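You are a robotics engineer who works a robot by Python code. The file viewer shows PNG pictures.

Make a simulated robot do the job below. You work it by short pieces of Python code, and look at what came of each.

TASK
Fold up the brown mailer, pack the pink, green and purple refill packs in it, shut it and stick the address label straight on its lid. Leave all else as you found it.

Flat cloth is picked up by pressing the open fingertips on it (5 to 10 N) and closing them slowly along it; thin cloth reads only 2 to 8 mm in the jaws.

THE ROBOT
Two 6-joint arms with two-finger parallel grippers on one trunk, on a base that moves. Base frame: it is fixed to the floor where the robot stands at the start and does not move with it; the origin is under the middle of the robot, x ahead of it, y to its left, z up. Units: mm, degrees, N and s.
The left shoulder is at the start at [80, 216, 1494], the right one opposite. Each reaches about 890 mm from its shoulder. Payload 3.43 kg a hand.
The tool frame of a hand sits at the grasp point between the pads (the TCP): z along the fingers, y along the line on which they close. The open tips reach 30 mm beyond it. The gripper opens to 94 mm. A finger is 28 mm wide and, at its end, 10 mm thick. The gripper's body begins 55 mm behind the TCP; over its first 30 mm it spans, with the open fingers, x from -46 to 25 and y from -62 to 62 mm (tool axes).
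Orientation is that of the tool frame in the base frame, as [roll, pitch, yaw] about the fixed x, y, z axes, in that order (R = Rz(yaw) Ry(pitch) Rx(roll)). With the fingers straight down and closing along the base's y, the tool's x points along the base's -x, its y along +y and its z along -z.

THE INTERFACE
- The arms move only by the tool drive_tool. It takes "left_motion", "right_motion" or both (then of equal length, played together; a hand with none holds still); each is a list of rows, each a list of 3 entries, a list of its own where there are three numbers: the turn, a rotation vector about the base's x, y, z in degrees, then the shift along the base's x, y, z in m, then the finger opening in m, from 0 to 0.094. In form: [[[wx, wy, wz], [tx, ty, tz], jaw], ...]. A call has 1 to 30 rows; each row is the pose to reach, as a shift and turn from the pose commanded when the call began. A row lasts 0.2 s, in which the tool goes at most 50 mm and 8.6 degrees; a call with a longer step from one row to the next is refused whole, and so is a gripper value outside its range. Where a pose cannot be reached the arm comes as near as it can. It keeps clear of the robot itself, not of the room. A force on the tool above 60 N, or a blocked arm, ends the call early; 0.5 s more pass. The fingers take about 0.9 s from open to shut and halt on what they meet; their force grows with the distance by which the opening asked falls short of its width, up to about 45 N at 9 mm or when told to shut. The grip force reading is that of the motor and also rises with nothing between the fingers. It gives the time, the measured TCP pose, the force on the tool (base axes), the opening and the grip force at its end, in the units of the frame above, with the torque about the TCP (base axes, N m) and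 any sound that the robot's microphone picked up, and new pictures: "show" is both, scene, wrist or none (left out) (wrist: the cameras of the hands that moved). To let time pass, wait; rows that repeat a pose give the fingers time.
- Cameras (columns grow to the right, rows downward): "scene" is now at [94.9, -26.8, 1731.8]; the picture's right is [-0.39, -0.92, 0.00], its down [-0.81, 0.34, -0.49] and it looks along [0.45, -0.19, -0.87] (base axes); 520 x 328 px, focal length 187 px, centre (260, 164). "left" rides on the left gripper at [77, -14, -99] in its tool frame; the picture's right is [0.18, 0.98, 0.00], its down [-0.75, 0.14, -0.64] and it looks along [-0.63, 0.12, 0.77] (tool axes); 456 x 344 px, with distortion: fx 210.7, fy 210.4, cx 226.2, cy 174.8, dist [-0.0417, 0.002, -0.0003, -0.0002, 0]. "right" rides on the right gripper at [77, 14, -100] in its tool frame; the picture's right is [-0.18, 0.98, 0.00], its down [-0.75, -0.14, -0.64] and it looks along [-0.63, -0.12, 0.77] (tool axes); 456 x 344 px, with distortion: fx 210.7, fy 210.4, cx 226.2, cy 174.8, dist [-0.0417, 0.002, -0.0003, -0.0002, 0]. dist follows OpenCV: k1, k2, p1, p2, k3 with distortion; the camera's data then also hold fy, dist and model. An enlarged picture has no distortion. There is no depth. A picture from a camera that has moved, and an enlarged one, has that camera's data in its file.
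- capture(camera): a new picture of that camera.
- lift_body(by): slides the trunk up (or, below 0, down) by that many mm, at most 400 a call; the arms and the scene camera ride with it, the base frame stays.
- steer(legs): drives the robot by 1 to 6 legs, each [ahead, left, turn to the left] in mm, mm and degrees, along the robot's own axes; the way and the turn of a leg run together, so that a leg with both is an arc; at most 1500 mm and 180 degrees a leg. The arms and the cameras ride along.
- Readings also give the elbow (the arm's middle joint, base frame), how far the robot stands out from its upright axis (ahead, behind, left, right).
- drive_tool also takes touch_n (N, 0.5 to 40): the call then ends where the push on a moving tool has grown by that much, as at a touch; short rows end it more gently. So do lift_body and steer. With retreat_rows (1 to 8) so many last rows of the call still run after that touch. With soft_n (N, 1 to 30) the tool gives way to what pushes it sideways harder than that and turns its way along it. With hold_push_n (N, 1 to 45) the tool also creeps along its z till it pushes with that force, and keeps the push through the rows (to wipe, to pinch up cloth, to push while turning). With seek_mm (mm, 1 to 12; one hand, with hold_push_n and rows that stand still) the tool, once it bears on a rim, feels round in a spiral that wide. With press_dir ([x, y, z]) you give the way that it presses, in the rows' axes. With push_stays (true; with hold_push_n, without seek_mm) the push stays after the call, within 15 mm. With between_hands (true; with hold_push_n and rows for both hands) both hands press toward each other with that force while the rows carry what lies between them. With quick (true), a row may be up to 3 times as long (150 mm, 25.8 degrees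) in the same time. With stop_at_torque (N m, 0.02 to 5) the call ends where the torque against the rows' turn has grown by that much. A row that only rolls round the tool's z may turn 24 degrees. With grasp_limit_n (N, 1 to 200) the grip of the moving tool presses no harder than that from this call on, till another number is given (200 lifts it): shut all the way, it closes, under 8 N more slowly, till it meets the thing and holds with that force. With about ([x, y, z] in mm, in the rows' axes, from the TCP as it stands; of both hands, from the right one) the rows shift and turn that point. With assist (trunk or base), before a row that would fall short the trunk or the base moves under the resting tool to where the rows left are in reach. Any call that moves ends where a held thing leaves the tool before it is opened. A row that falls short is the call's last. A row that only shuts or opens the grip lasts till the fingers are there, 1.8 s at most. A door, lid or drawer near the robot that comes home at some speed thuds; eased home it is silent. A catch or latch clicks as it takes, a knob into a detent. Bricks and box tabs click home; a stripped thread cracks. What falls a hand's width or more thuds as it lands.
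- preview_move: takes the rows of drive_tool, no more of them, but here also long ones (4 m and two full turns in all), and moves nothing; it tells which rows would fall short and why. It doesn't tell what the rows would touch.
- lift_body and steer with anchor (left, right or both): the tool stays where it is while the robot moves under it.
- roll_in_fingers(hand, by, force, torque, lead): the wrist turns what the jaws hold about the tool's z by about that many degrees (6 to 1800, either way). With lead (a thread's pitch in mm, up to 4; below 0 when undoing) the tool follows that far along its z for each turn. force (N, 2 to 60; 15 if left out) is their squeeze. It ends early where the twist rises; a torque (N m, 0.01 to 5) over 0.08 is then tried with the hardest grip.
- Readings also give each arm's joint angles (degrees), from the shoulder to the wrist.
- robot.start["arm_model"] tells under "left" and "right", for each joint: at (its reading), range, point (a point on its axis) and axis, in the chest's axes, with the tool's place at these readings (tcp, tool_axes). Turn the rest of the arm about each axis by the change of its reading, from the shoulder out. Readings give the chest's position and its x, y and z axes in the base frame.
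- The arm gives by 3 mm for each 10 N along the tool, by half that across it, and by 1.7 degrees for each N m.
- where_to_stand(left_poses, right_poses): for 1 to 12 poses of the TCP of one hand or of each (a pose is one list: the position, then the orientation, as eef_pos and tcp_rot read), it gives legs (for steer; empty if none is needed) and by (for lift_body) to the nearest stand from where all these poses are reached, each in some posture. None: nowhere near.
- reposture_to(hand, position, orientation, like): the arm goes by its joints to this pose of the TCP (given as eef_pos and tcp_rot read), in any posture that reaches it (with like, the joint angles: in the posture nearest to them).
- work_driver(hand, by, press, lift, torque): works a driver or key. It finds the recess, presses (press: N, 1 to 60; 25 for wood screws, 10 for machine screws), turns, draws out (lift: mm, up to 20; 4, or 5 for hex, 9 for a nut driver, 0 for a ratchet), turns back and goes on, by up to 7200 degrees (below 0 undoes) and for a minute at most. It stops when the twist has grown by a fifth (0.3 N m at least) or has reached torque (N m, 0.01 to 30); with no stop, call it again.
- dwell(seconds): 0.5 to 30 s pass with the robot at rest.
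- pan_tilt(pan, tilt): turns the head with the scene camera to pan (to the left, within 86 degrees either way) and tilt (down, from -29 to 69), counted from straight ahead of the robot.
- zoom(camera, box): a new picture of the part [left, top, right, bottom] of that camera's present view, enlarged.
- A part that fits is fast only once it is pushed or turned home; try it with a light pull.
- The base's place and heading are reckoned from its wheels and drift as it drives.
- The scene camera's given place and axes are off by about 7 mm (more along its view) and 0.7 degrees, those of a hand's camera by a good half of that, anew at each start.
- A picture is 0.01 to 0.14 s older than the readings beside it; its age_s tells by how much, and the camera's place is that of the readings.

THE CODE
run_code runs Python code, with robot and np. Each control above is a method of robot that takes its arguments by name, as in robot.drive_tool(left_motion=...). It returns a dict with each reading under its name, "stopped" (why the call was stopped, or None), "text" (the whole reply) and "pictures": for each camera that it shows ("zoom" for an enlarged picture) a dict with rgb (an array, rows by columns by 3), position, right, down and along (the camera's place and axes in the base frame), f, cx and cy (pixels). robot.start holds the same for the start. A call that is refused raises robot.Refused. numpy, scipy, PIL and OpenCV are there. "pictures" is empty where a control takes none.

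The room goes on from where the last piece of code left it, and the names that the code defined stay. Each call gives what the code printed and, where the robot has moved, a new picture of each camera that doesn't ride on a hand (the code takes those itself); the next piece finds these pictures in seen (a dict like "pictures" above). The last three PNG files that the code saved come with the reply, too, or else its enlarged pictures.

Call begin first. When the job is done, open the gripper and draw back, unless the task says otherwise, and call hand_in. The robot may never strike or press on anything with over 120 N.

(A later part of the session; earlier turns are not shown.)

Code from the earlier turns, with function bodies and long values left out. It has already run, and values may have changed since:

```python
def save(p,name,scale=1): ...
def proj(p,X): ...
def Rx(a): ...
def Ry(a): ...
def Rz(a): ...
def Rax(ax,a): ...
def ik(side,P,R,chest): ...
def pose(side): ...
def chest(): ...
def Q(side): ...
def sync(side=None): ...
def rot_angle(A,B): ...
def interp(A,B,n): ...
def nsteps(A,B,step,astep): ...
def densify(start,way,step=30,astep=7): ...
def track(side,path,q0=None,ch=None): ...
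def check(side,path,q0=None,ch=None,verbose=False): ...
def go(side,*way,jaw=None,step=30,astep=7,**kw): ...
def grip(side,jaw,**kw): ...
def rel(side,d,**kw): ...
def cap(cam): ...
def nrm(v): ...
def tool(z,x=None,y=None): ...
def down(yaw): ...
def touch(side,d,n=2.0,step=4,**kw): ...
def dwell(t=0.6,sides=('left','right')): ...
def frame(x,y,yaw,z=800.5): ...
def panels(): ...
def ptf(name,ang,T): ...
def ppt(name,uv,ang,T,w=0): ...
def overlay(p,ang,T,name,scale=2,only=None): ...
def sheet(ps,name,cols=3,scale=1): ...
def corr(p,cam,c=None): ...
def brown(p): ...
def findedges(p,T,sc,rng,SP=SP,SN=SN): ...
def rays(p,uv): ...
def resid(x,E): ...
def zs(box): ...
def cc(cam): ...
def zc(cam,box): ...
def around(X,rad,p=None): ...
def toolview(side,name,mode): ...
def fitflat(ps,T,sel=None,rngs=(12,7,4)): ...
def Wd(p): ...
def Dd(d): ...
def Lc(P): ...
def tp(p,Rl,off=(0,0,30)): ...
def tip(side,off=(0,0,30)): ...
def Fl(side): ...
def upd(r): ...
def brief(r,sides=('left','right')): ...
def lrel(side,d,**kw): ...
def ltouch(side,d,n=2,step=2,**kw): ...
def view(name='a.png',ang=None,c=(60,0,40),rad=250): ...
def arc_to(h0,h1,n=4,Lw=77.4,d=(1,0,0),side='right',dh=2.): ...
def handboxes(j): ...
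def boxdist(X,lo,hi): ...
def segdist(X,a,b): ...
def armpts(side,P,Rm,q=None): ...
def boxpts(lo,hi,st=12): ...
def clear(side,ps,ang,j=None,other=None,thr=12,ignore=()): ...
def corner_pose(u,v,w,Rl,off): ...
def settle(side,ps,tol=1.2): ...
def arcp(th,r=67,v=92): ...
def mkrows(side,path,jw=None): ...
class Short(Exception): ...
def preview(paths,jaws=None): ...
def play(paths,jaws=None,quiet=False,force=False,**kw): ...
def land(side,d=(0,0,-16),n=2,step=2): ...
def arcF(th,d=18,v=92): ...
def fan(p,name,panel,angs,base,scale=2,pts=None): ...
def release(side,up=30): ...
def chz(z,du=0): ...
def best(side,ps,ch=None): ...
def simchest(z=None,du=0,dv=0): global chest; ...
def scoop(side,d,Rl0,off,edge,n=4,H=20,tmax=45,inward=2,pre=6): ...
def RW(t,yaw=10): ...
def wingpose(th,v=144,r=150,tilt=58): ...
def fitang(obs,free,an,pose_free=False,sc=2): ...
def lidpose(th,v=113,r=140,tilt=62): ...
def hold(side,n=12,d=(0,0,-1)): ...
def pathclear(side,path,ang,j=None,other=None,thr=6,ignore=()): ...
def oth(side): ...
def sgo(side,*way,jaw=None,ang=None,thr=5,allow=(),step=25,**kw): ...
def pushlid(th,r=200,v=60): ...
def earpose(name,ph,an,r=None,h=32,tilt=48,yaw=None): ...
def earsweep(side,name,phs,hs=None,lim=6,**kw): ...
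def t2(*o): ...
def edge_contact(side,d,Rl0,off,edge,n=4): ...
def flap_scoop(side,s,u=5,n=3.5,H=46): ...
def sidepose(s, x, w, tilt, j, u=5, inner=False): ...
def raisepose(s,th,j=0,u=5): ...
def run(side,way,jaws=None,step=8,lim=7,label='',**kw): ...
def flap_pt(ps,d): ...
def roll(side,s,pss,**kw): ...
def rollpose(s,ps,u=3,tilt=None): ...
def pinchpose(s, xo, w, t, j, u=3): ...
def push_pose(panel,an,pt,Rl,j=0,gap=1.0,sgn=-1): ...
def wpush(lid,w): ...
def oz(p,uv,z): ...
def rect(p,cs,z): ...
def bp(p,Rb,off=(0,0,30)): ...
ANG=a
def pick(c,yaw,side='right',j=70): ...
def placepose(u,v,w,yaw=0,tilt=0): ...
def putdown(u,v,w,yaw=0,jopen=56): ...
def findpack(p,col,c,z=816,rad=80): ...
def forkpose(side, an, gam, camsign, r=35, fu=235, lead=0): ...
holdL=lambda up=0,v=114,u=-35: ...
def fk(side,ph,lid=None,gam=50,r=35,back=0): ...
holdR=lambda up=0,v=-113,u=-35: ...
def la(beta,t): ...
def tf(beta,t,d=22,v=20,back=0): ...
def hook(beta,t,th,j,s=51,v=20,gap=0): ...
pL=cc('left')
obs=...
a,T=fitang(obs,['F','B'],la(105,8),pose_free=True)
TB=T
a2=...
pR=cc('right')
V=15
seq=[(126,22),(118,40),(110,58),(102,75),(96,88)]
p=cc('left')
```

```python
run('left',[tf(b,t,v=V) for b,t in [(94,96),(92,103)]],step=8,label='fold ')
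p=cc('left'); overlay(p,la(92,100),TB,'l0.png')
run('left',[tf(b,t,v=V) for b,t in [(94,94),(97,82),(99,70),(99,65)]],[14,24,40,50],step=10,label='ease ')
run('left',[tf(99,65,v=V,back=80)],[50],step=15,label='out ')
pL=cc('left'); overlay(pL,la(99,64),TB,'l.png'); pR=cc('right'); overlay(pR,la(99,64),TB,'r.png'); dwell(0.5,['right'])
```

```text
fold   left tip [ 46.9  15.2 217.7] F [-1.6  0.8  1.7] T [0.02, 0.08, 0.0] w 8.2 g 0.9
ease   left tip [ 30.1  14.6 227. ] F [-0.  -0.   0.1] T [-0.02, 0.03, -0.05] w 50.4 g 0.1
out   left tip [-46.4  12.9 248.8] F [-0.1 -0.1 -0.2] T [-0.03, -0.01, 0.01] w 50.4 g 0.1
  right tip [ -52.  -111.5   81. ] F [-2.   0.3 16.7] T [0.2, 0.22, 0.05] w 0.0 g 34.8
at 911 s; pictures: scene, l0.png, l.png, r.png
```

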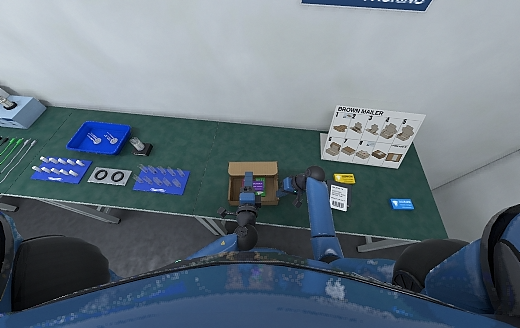

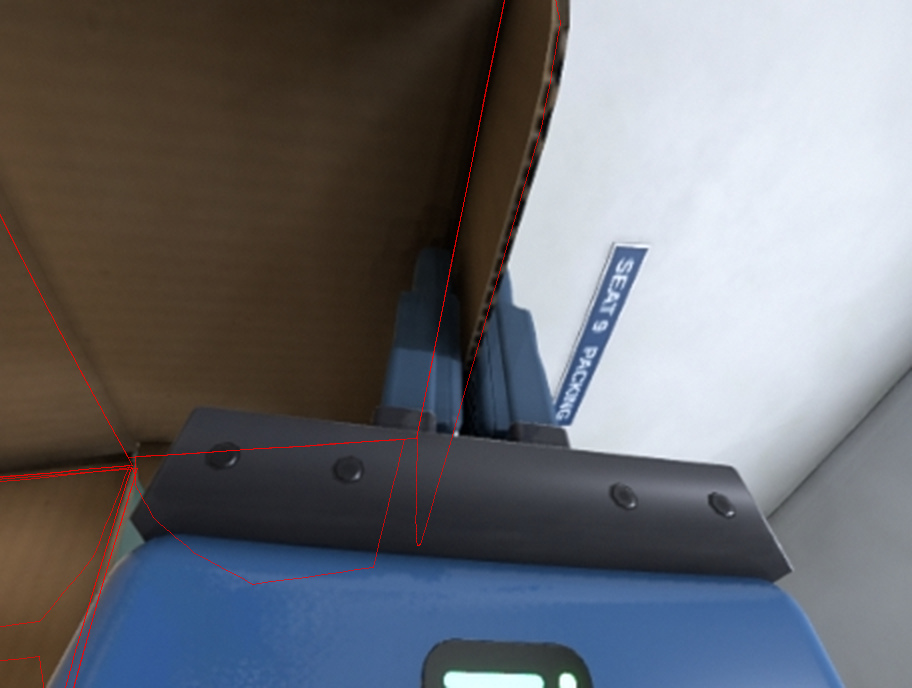

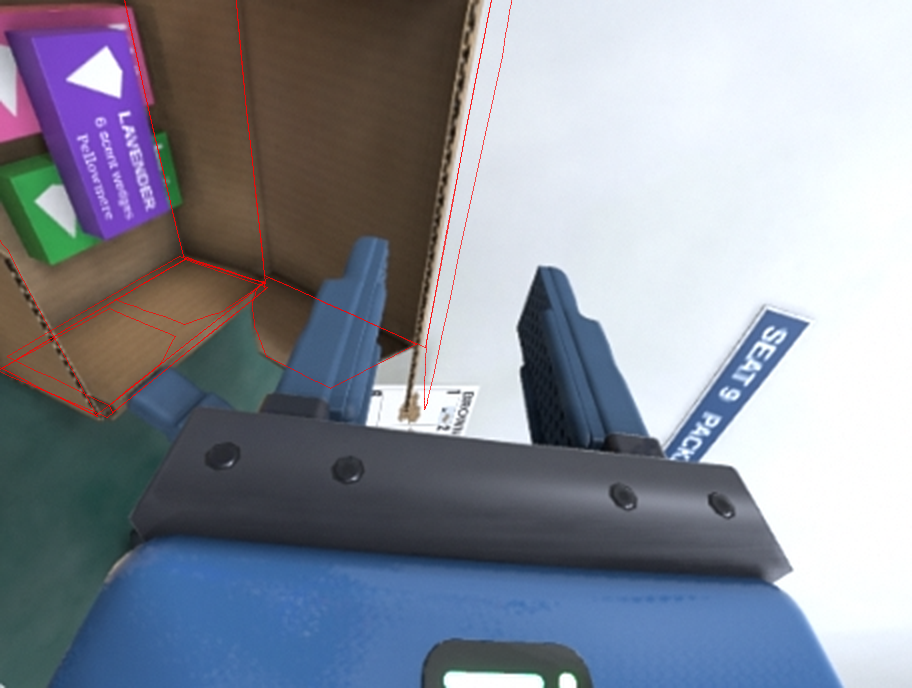

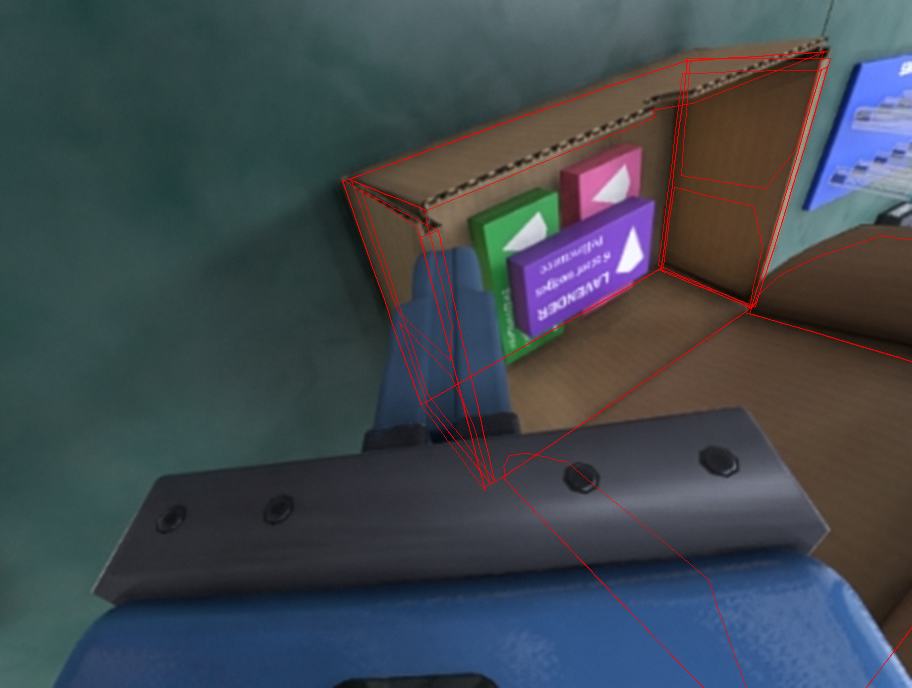

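```python
ANG.update(lid=15,tuck=62)
ps=tp((5,15,275),Ry(-50)@down(-90))
print(best('left',ps))
sgo('left',tf(99,65,v=V,back=95),tp((-50,15,285),Ry(-60)@down(-90)),ps,jaw=0,quiet=True)
dwell(0.5)
pL=cc('left'); overlay(pL,ANG,TB,'l.png'); save(pL,'l0.png',2)
z=zc('scene',[215,145,305,215]); overlay(z,ANG,TB,'s.png',scale=2)
```

```text
(20, [-42, -9, 0, 127, -31, -79, -53])
  left tip [  4.5  12.9 276.3] F [-0.1 -0.4 -0.1] T [0.01, -0.02, 0.02] w 0.0 g 32.2
  right tip [ -51.9 -111.5   81. ] F [-1.9 -0.3 16.8] T [0.18, 0.16, 0.08] w 0.0 g 33.9
at 914 s; pictures: scene, l.png, l0.png, s.png
```

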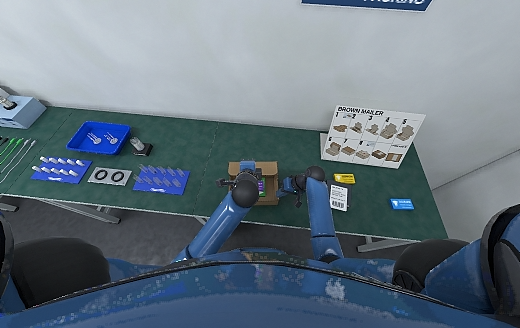

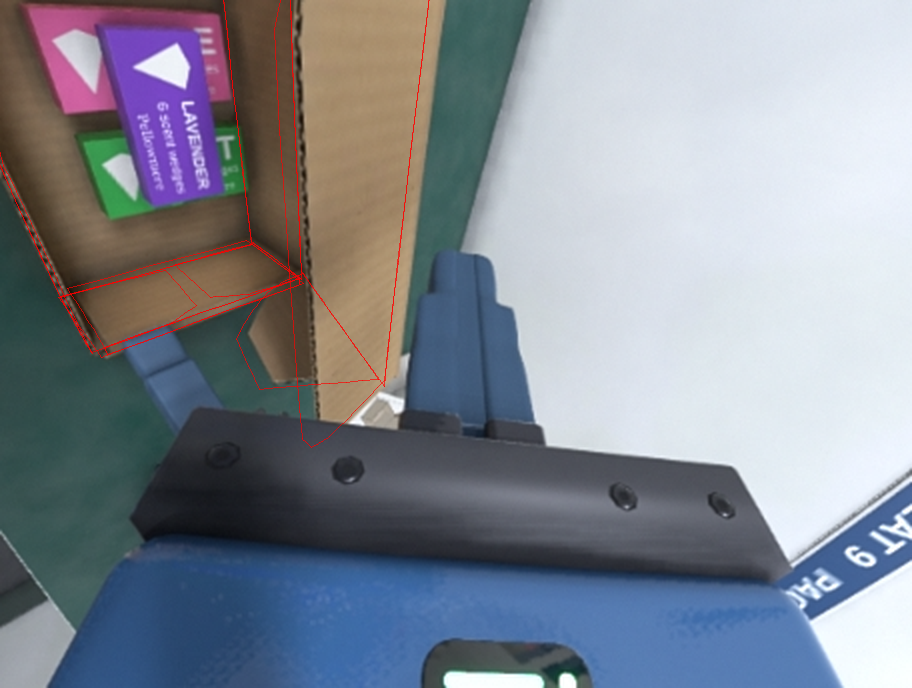

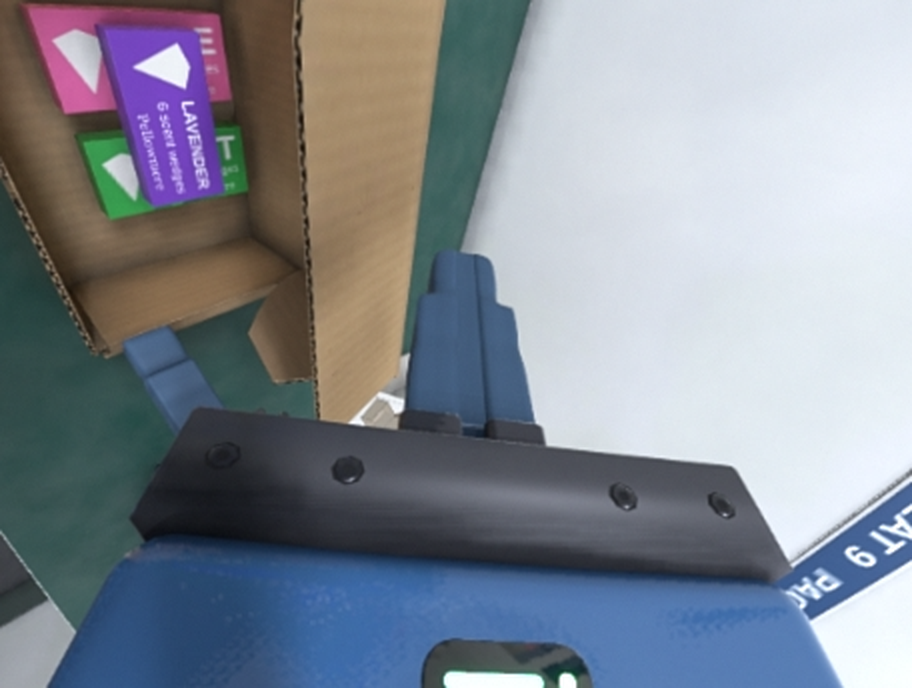

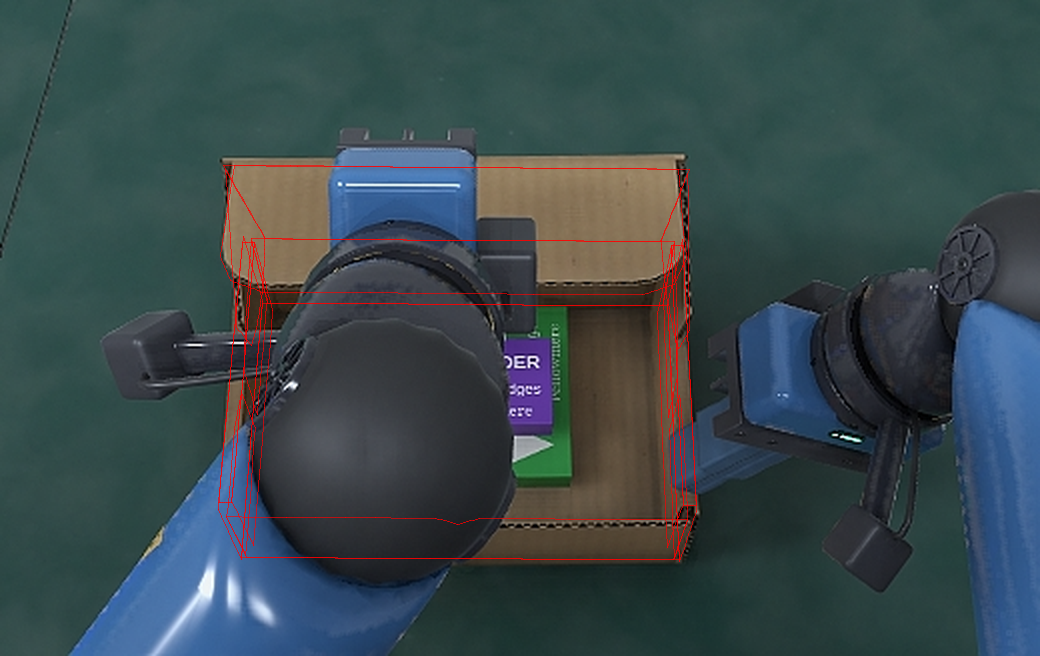

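```python
pR=cc('right')
obs=[(pR,(350,181),'oR',(-74.9,-114.9)),(pR,(423,221),'oR',(-74.9,-192.8)),(pR,(655,103),'F',(-141,0)),(pR,(824,41),'F',(-151.35,111.9)),(pR,(752,306),'lid',(151.35,104.5)),
(pL,(92,349),'F',(-151.35,-111.9)),(pL,(249,333),'wR',(215.9,-172.55)),(pL,(276,382),'wR',(266.2,-172.55)),(pL,(396,375),'tuck',(296.8,-99.6)),(pL,(249,238),'base',(73.95,-107.5)),(pL,(320,422),'tuck',(369.75,-79.9))]
a,T=fitang(obs,['F','B','lid','tuck','wR'],ANG,pose_free=True)
overlay(pL,a,T,'l.png'); overlay(pR,a,T,'r.png')
def lb(beta,t,B): return dict(ANG,B=B,lid=beta-B,tuck=t)
def cp(beta,t,B,th,gap=0,v=-55,dl=50):
    an=lb(beta,t,B); C=Lc(ppt('tuck',[(296.786,v)],an,TB)[0]); al=np.radians(beta+t); r=np.radians(th)
    e=np.array([np.cos(al),0,np.sin(al)]); n=np.array([np.sin(al),0,-np.cos(al)])
    z=np.array([np.sin(r),0,-np.cos(r)]); y=np.array([np.cos(r),0,np.sin(r)])
    de=th-(beta+t-180); rr=3.5
    if de>=0: c=C+e*(dl+rr*np.radians(de))+n*(rr+1+gap)+7*y+rr*z
    else: c=C+e*(dl-14+rr*np.radians(de))+n*(rr+1+gap)-7*y+rr*z
    return tp(c,Ry(-th)@down(-90))
CS=[(102.5,62.5,90,20),(107,67,90,22),(112,72,89,25),(118,78,88,30),(125,85,87,35),(131,90,86,40),(138,95,85,45),(145,99,85,50),(151,99,85,53),(156.5,98,85,55)]
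for s in CS:
    ps=cp(*s); print(s,Lc(ps[0]+30*ps[1][:,2]),best('left',ps),{k:v for k,v in clear('left',ps,lb(*s[:3]),0,('right',holdR(-1,v=-115,u=-52),0)).items() if 'tuck' not in k})
```

```text
{'F': 86.8, 'B': 88.8, 'lid': 12.2, 'wL': 94.0, 'eBR': 90.0, 'eFR': 90.0, 'oR': 89.0, 'sR': 90.0, 'iR': 90.0, 'eBL': 90.0, 'eFL': 90.0, 'oL': 89.0, 'sL': 90.0, 'iL': 90.0, 'wR': 91.4, 'tuck': 68.2} d [-2.2  3.1  0.9] res [5, 3, 1, 7, 3, 3, 4, 0, 6, 5, 2]
(102.5, 62.5, 90, 20) [  1.1 -55.  237.3] (9, [-40, 11, 0, 110, -13, -106, -55]) {}
(107, 67, 90, 22) [-11.7 -55.  226.7] (12, [-42, 8, 0, 112, -15, -103, -54]) {}
(112, 72, 89, 25) [-22.8 -55.  213.9] (16, [-44, 5, 0, 113, -17, -99, -51]) {}
(118, 78, 88, 30) [-33.9 -55.  197.5] (23, [-48, 0, 0, 113, -22, -92, -47]) {}
(125, 85, 87, 35) [-43.5 -55.  177.3] (30, [-51, -4, 0, 112, -27, -85, -42]) {}
(131, 90, 86, 40) [-49.3 -55.  160.6] (36, [-54, -7, 0, 109, -32, -79, -36]) {}
(138, 95, 85, 45) [-54.8 -55.  142.3] (42, [-58, -9, 0, 105, -39, -73, -29]) {}
(145, 99, 85, 50) [-59.7 -55.  124.3] (46, [-61, -10, 0, 101, -46, -69, -21]) {}
(151, 99, 85, 53) [-64.1 -55.  109.6] (44, [-63, -10, 0, 97, -51, -66, -14]) {}
(156.5, 98, 85, 55) [-67.5 -55.   96. ] (43, [-64, -10, 0, 93, -55, -65, -9]) {'f-/F': 10.5}
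at 914 s; pictures: l.png, r.png
```

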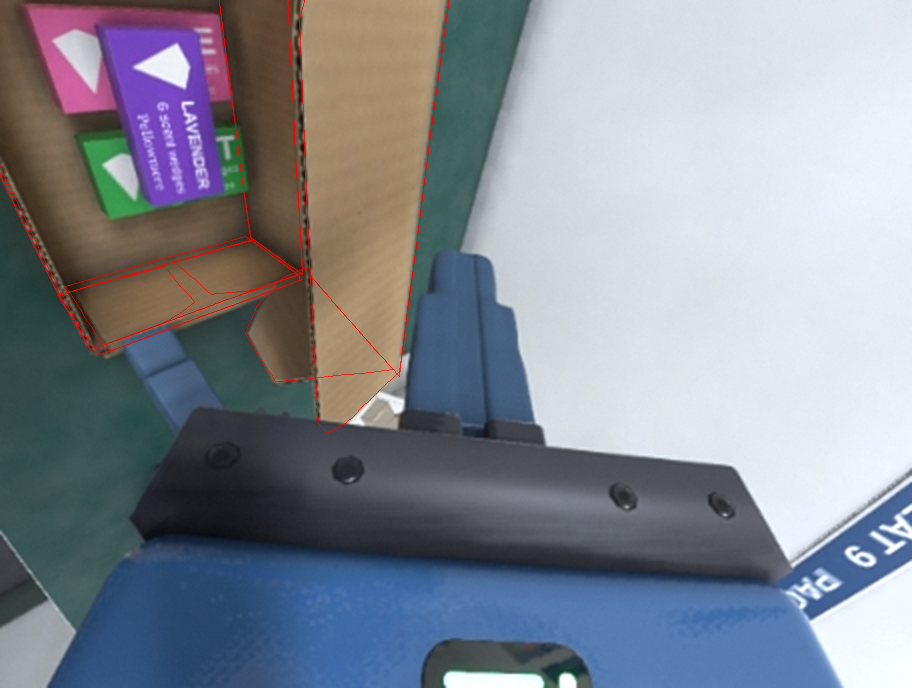

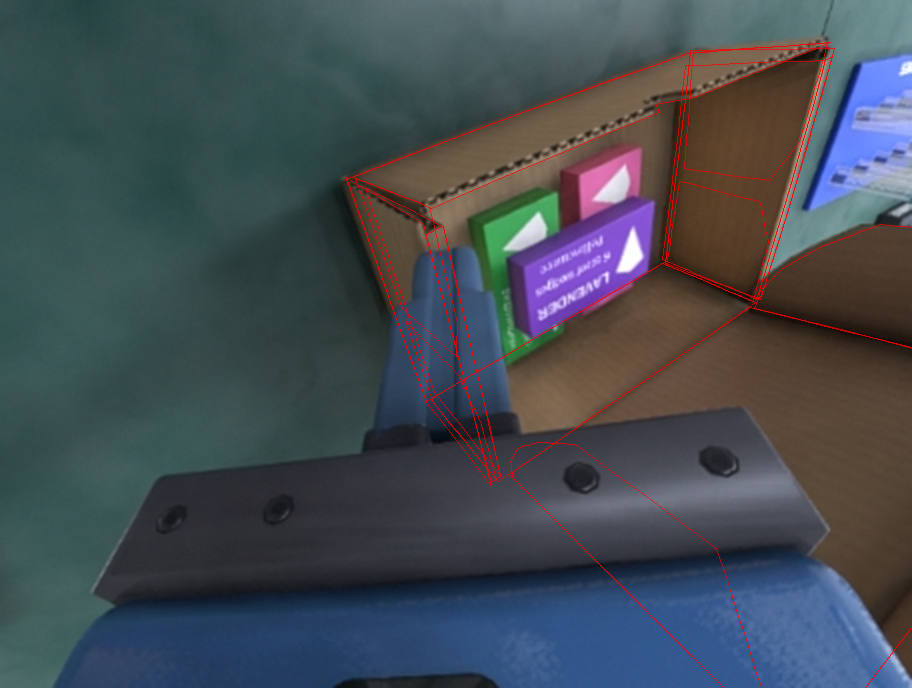

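```python
TB=T@frame(0,-1.3,0,0); ANG.update(F=86.7,B=89,lid=12,tuck=67.5,wR=90.5)
t0=tip('right'); print(t0)
release('right',16)
go('right',holdR(8,v=t0[1]-3,u=-50),quiet=True); settle('right',holdR(8,v=t0[1]-3,u=-50),0.8)
land('right',(0,0,-16),2,2)
hold('right',24)
CS=[(101,67.5,89,20),(106,71,89,22),(112,75,89,25),(118,80,88,30),(125,86,87,35),(131,91,86,40),(138,96,85,45),(145,99,85,50),(151,99,85,53),(156.5,98,85,55)]
sgo('left',cp(*CS[0],gap=25),cp(*CS[0],gap=7),quiet=True)
dwell(0.6)
print(preview({'left':[cp(*s) for s in CS]},{}))
pL=cc('left'); overlay(pL,ANG,TB,'l.png'); pR=cc('right'); overlay(pR,ANG,TB,'r.png')
```

```text
[ -51.5 -112.6   81. ]
  right tip [ -51.1 -112.7   90.2] F [ 0.3 -0.7  0. ] T [-0.03, 0.01, 0.01] w 0.0 g 34.5
  right tip [ -49.  -113.4   82.3] F [ 0.4 -1.3  0.8] T [-0.0, -0.01, 0.02] w 0.0 g 34.3
  STOPPED: stopped in row 6 (right hand): the force on the tool changed by as much as was asked; the commanded pose now l
  right tip [ -49.8 -116.1   80.8] F [-0.6 -0.4 19.9] T [0.29, 0.27, 0.0] w 0.0 g 34.9
  left tip [  4.6 -57.7 242. ] F [ 0.4 -0.  -0. ] T [-0.0, -0.01, 0.0] w 0.0 g 31.8
  right tip [ -49.9 -116.1   80.7] F [-1.2  0.  24.1] T [0.37, 0.28, -0.04] w 0.0 g 34.2
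left hand would fall short: row 9, 10 (row 9: the arm would meet the robot's body; short by 11.0 mm and 2.0 degrees; no clear posture reaches the last pose from here; it does with the base -100.0 mm ahead and 0.0 to the left; it does with the tool turned by [-4.0, 15.0, 0.0] degrees about the base axes; with assist the robot looks for a place from which the rows are in reach)
at 922 s; pictures: scene, l.png, r.png
```

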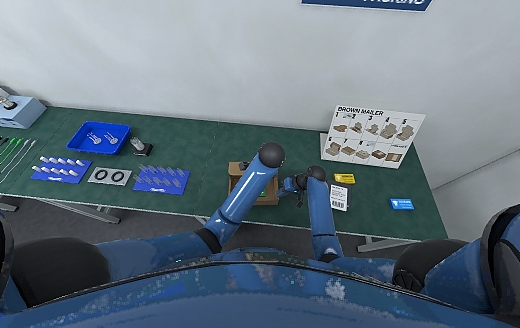

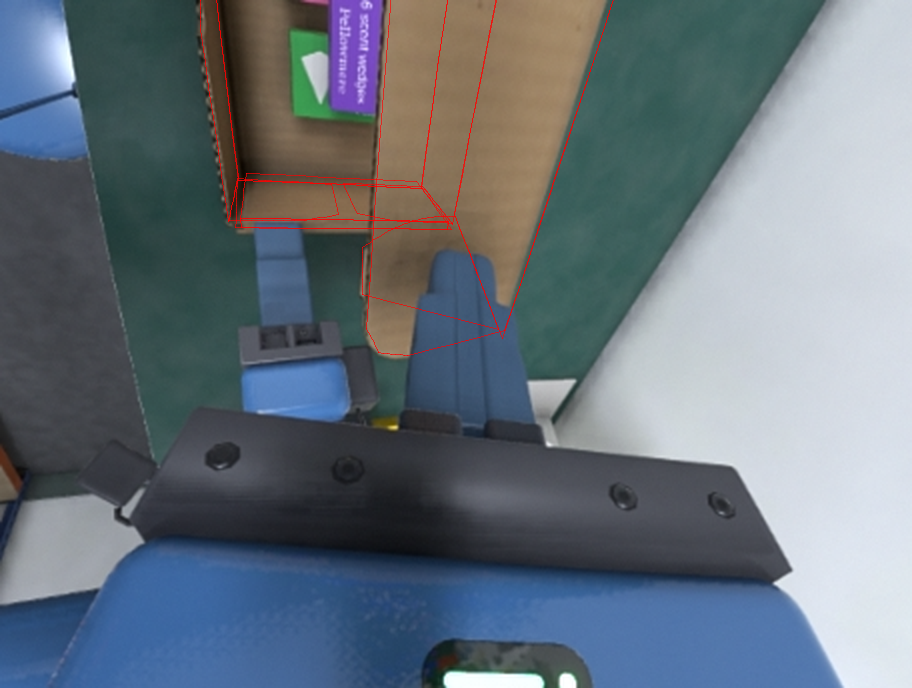

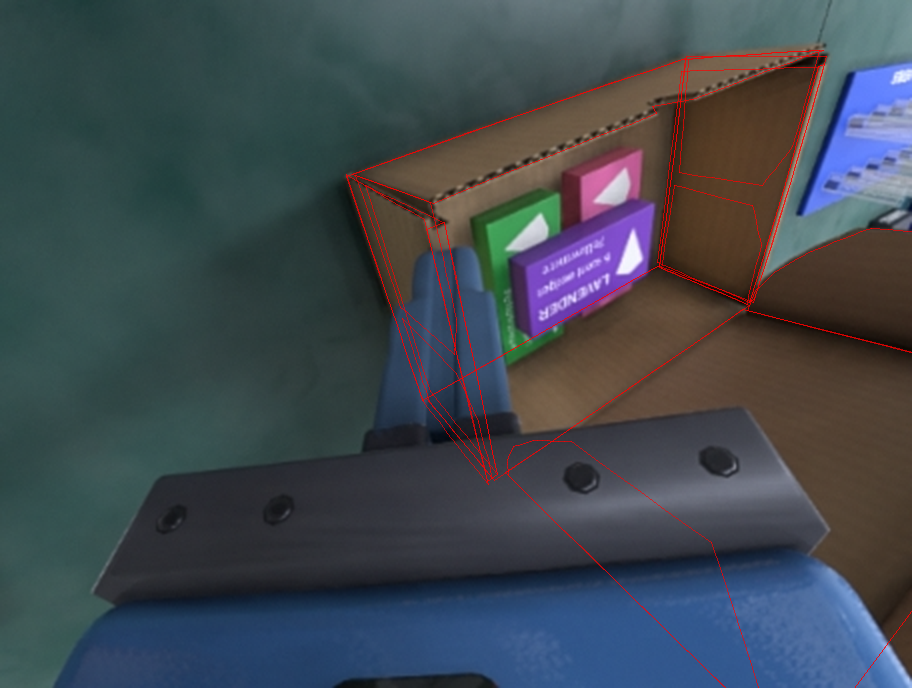

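```python
for th_end,v in[(48,-55),(44,-55),(40,-55),(44,-45),(48,-40)]:
    ths=[20,22,25,28,32,35,38,41,th_end-2,th_end]; ths=[min(x,th_end) for x in ths]
    C2=[(b,t,B,th) for (b,t,B,_),th in zip(CS,ths)]
    rows=[cp(*s,v=v) for s in C2]+[cp(*C2[-1],v=v,gap=18)]
    print(th_end,v,preview({'left':rows},{})[:150],{k:x for k,x in clear('left',rows[-2],lb(*C2[-1][:3]),0,oth('left')).items()})
```

```text
48 -55 left hand would fall short: row 11 (row 11: the arm would meet the robot's body; short by 17.0 mm and 0.0 degrees; no clear posture reaches the last p {'f-/F': 11.0, 'f+/tuck': 1.2, 'f-/tuck': 4.5}
44 -55 left hand would fall short: row 11 (row 11: the arm would meet the robot's body; short by 6.0 mm and 0.0 degrees; no clear posture reaches the last po {'f-/F': 11.7, 'f+/tuck': 1.3, 'f-/tuck': 5.0}
40 -55 every row is in reach {'f+/tuck': 1.4, 'f-/tuck': 5.6}
44 -45 every row is in reach {'f-/F': 11.7, 'f+/tuck': 1.3, 'f-/tuck': 5.0}
48 -40 left hand would fall short: row 11 (row 11: the arm would meet the robot's body; short by 9.0 mm and 0.0 degrees; no clear posture reaches the last po {'f-/F': 11.0, 'f+/tuck': 1.2, 'f-/tuck': 4.5}
at 922 s; pictures: scene
```

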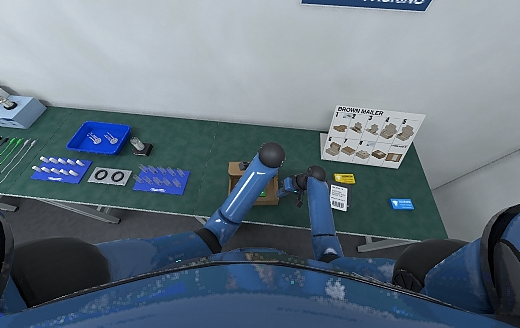

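```python
ths=[20,22,25,28,32,35,38,40,40,40]
C2=[(b,t,B,th) for (b,t,B,_),th in zip(CS,ths)]; VC=-52
run('left',[cp(*C2[0],v=VC,gap=5)]+[cp(*s,v=VC) for s in C2[:5]],step=10,lim=9,label='125 ')
pL=cc('left'); overlay(pL,lb(*C2[4][:3]),TB,'l0.png')
run('left',[cp(*s,v=VC) for s in C2[5:7]],step=8,lim=10,label='138 ')
dwell(0.5,['right'])
pL=cc('left'); overlay(pL,lb(*C2[6][:3]),TB,'l.png'); pR=cc('right'); overlay(pR,lb(*C2[6][:3]),TB,'r.png')
```

```text
125   left tip [-44.3 -53.6 176.9] F [-0.9 -1.   1.5] T [0.01, 0.03, -0.02] w 0.0 g 31.9
138   left tip [-57.  -52.5 143.3] F [-2.2  0.2  3.3] T [0.03, -0.02, 0.01] w 0.0 g 31.7
  right tip [ -49.8 -116.1   80.7] F [-0.1 -0.2 23.9] T [0.29, 0.25, 0.05] w 0.0 g 34.6
at 928 s; pictures: scene, l0.png, l.png, r.png
```

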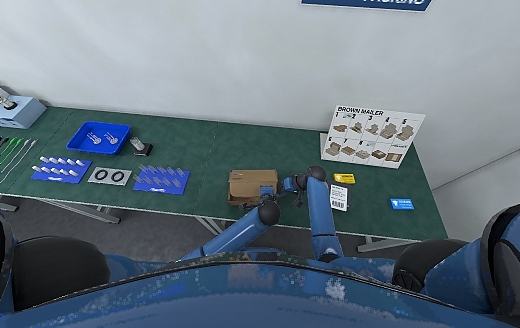

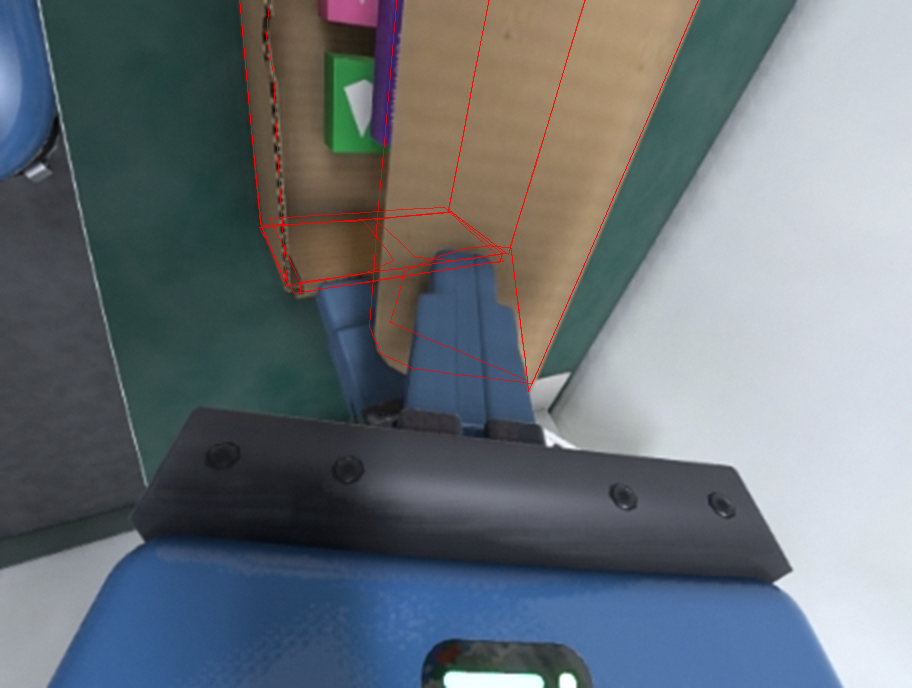

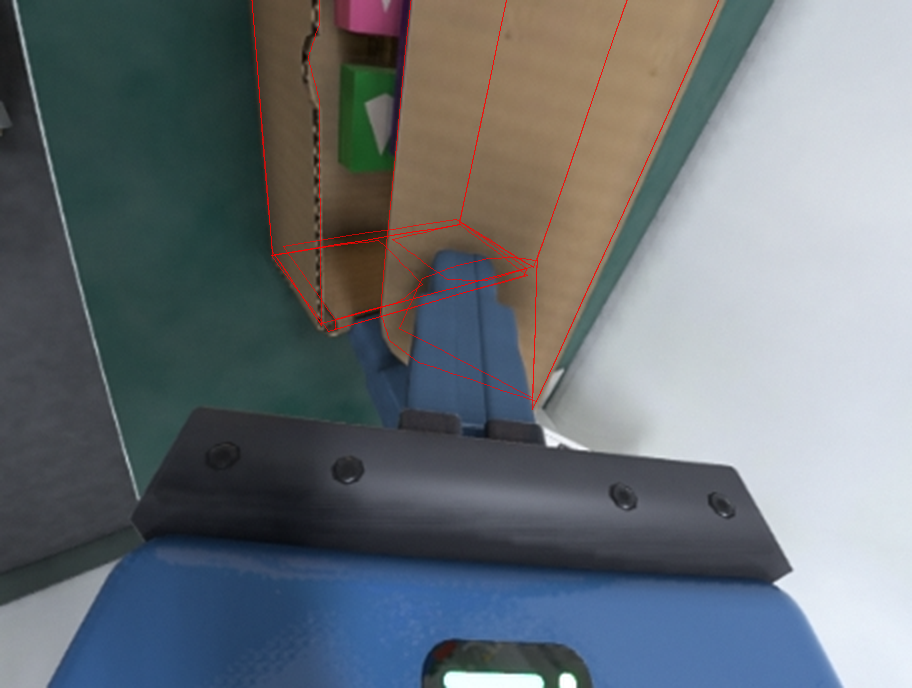

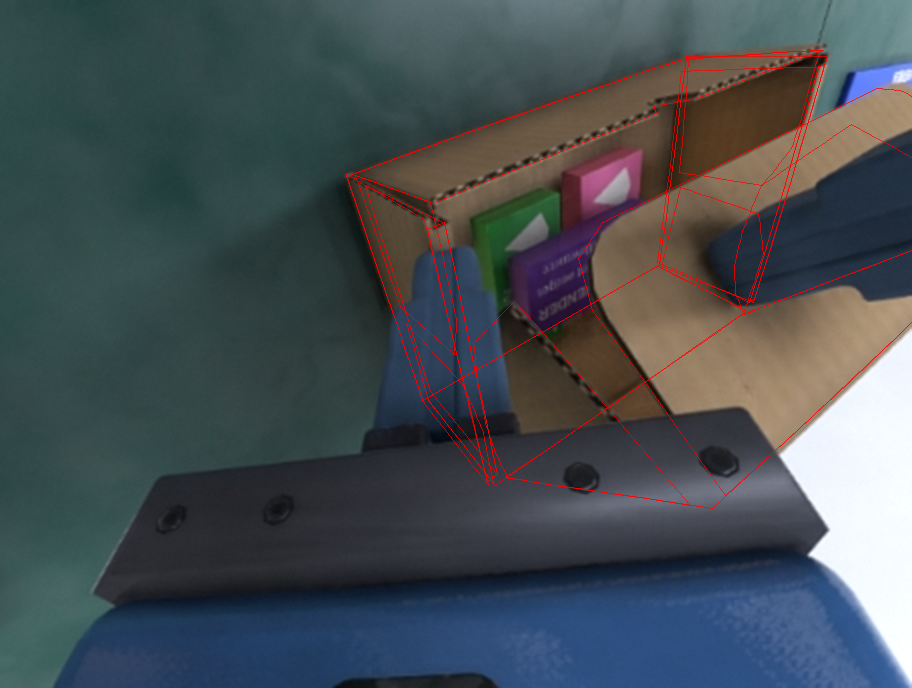

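```python
s=(147,98.5,85,40)
run('left',[cp(*s,v=VC)],step=5,lim=11,label='147 ')
dwell(0.5,['right'])
pL=cc('left'); overlay(pL,lb(*s[:3]),TB,'l.png'); pR=cc('right'); overlay(pR,lb(*s[:3]),TB,'r.png')
z=zc('scene',[215,150,305,215]); overlay(z,lb(*s[:3]),TB,'s.png',scale=2)
print(Lc(ppt('tuck',[(369.75,0)],lb(*s[:3]),TB)[0]),Lc(ppt('F',[(-151.35,-50)],ANG,TB)[0]))
```

```text
147   left tip [-64.6 -53.3 122.2] F [-2.3  1.2  2.4] T [0.02, -0.04, 0.05] w 0.0 g 31.8
  right tip [ -49.8 -116.1   80.7] F [-0.2 -0.7 23.9] T [0.29, 0.25, 0.05] w 0.0 g 34.4
[-71.5   0.   90.9] [-78.4 -50.   78.3]
at 930 s; pictures: scene, l.png, r.png, s.png
```

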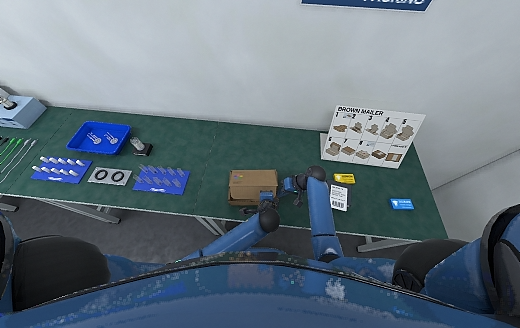

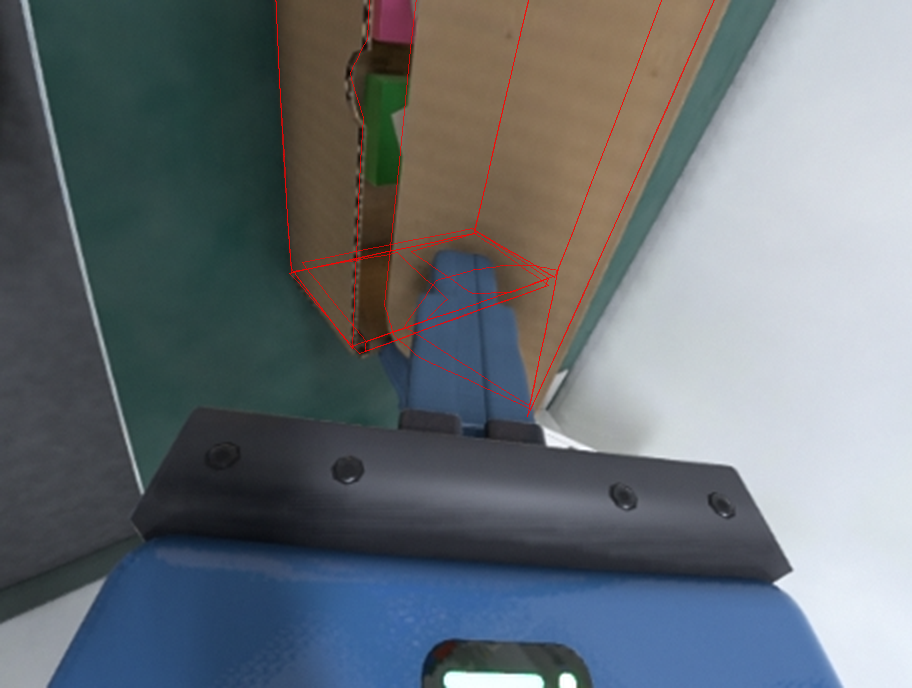

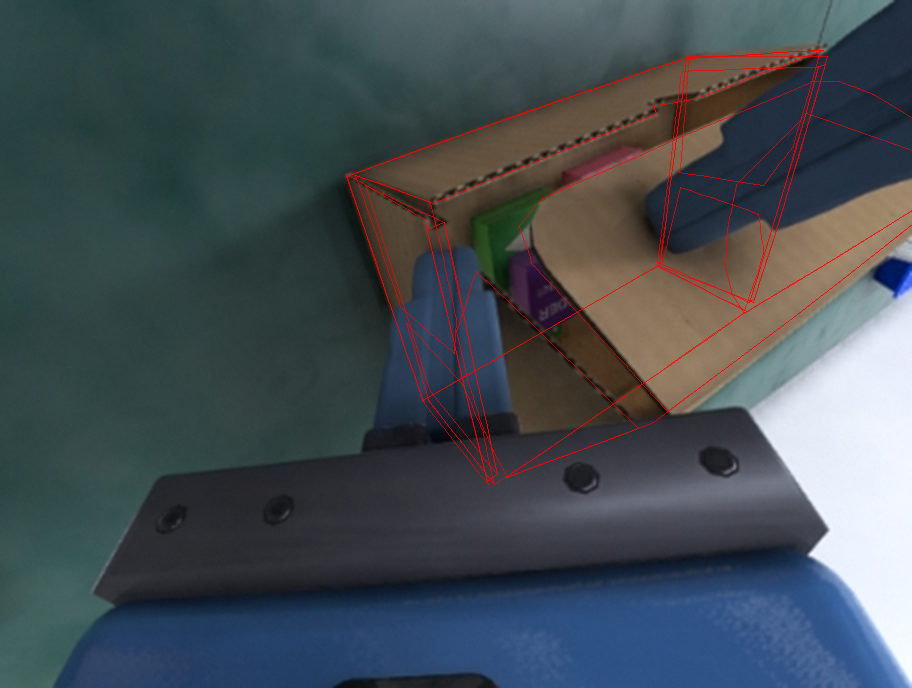

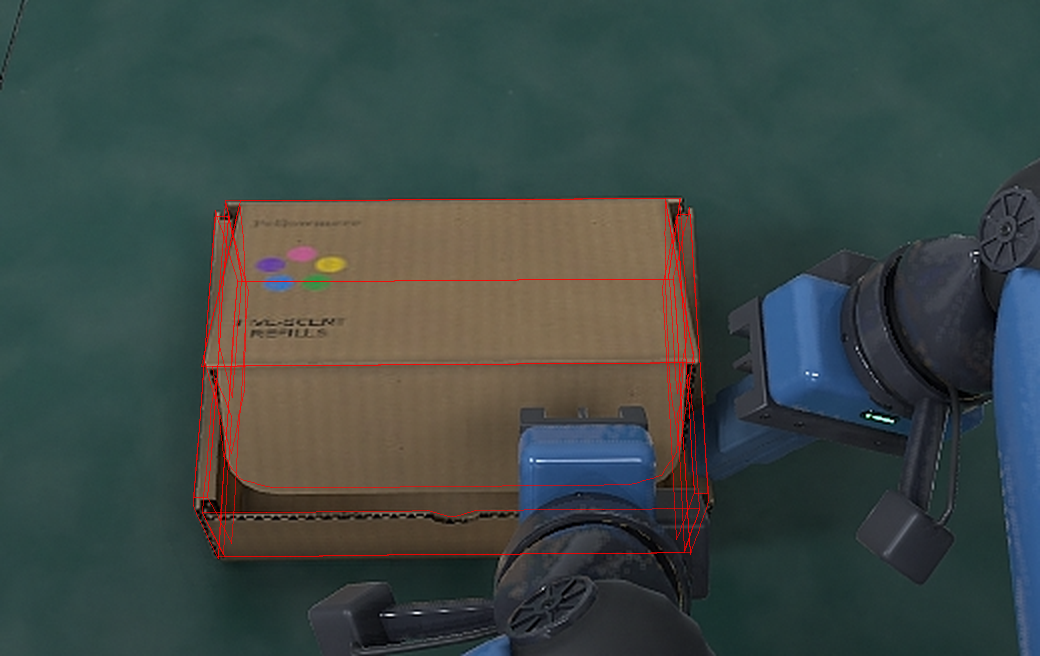

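```python
s=(157,97.5,85,40)
run('left',[cp(152,98.5,85,40,v=VC),cp(*s,v=VC)],step=4,lim=12,label='157 ')
dwell(0.5,['right'])
pL=cc('left'); overlay(pL,lb(*s[:3]),TB,'l.png'); pR=cc('right'); overlay(pR,lb(*s[:3]),TB,'r.png')
z=zc('scene',[215,150,305,215]); save(z,'s.png',2)
```

```text
157   left tip [-71.1 -53.   96.9] F [-2.4 -0.7  1.9] T [-0.01, 0.0, 0.01] w 0.0 g 32.3
  right tip [ -49.7 -116.2   80.7] F [ 0.  0. 24.] T [0.29, 0.25, 0.05] w 0.0 g 34.4
at 933 s; pictures: scene, l.png, r.png, s.png
```

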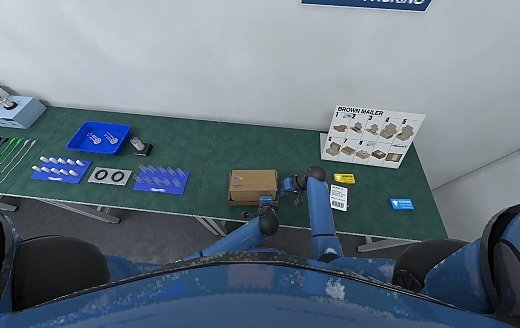

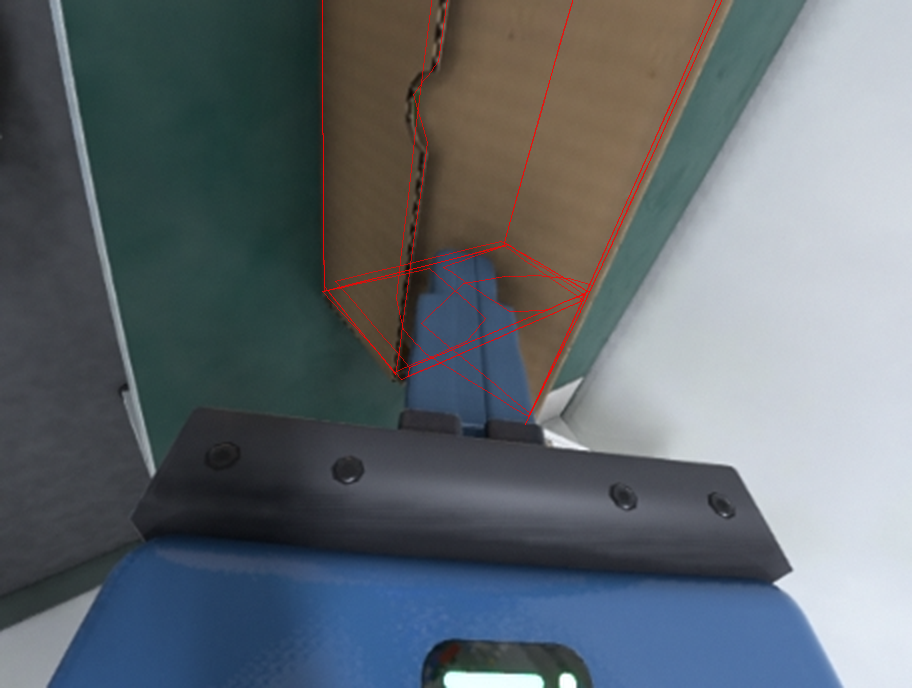

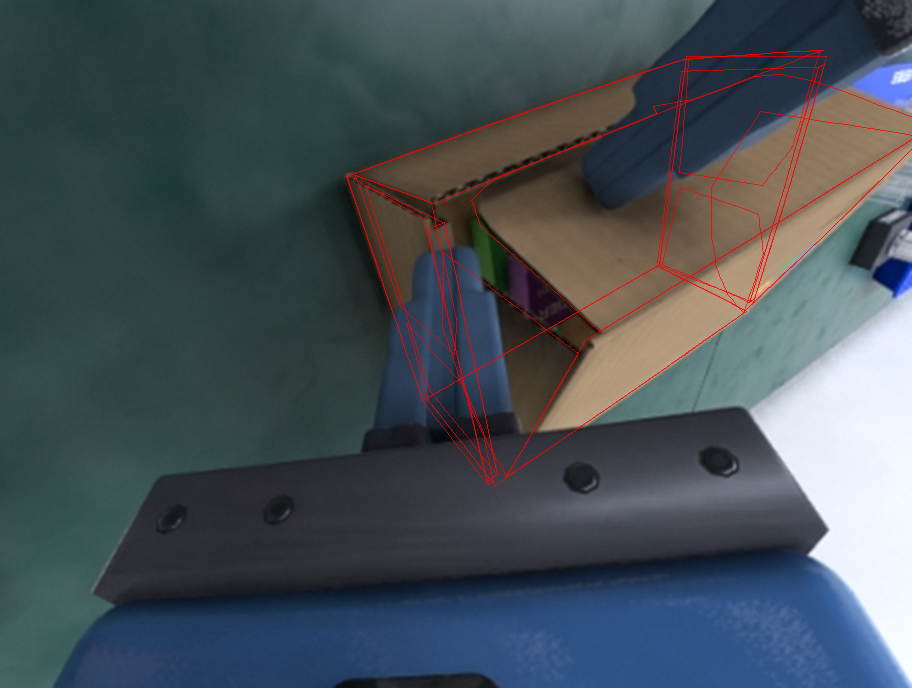

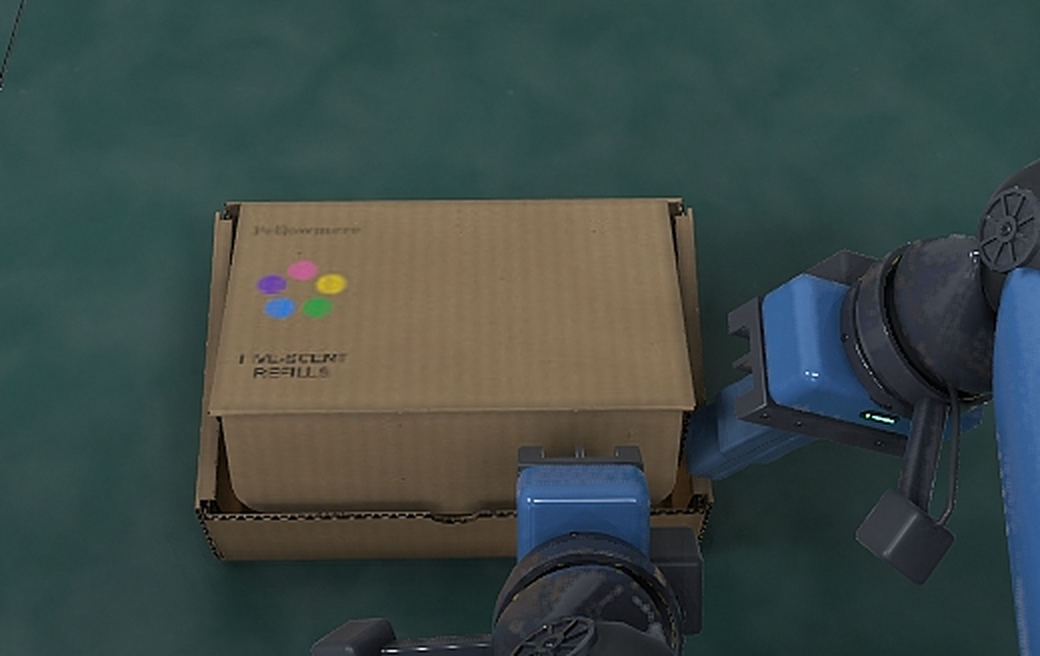

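```python
s=(158.3,95,85,40)
run('left',[cp(*s,v=VC),cp(*s,v=VC,gap=4),cp(*s,v=VC,gap=12)],step=2,lim=12,label='off ')
pR=cc('right'); overlay(pR,lb(158,92,86),TB,'r.png')
z=zc('scene',[215,150,305,215]); save(z,'s.png',2)
```

```text
off   left tip [-84.7 -54.6  97.2] F [ 0.1 -0.1  0. ] T [0.0, -0.03, 0.0] w 0.0 g 32.5
at 936 s; pictures: scene, r.png, s.png
```

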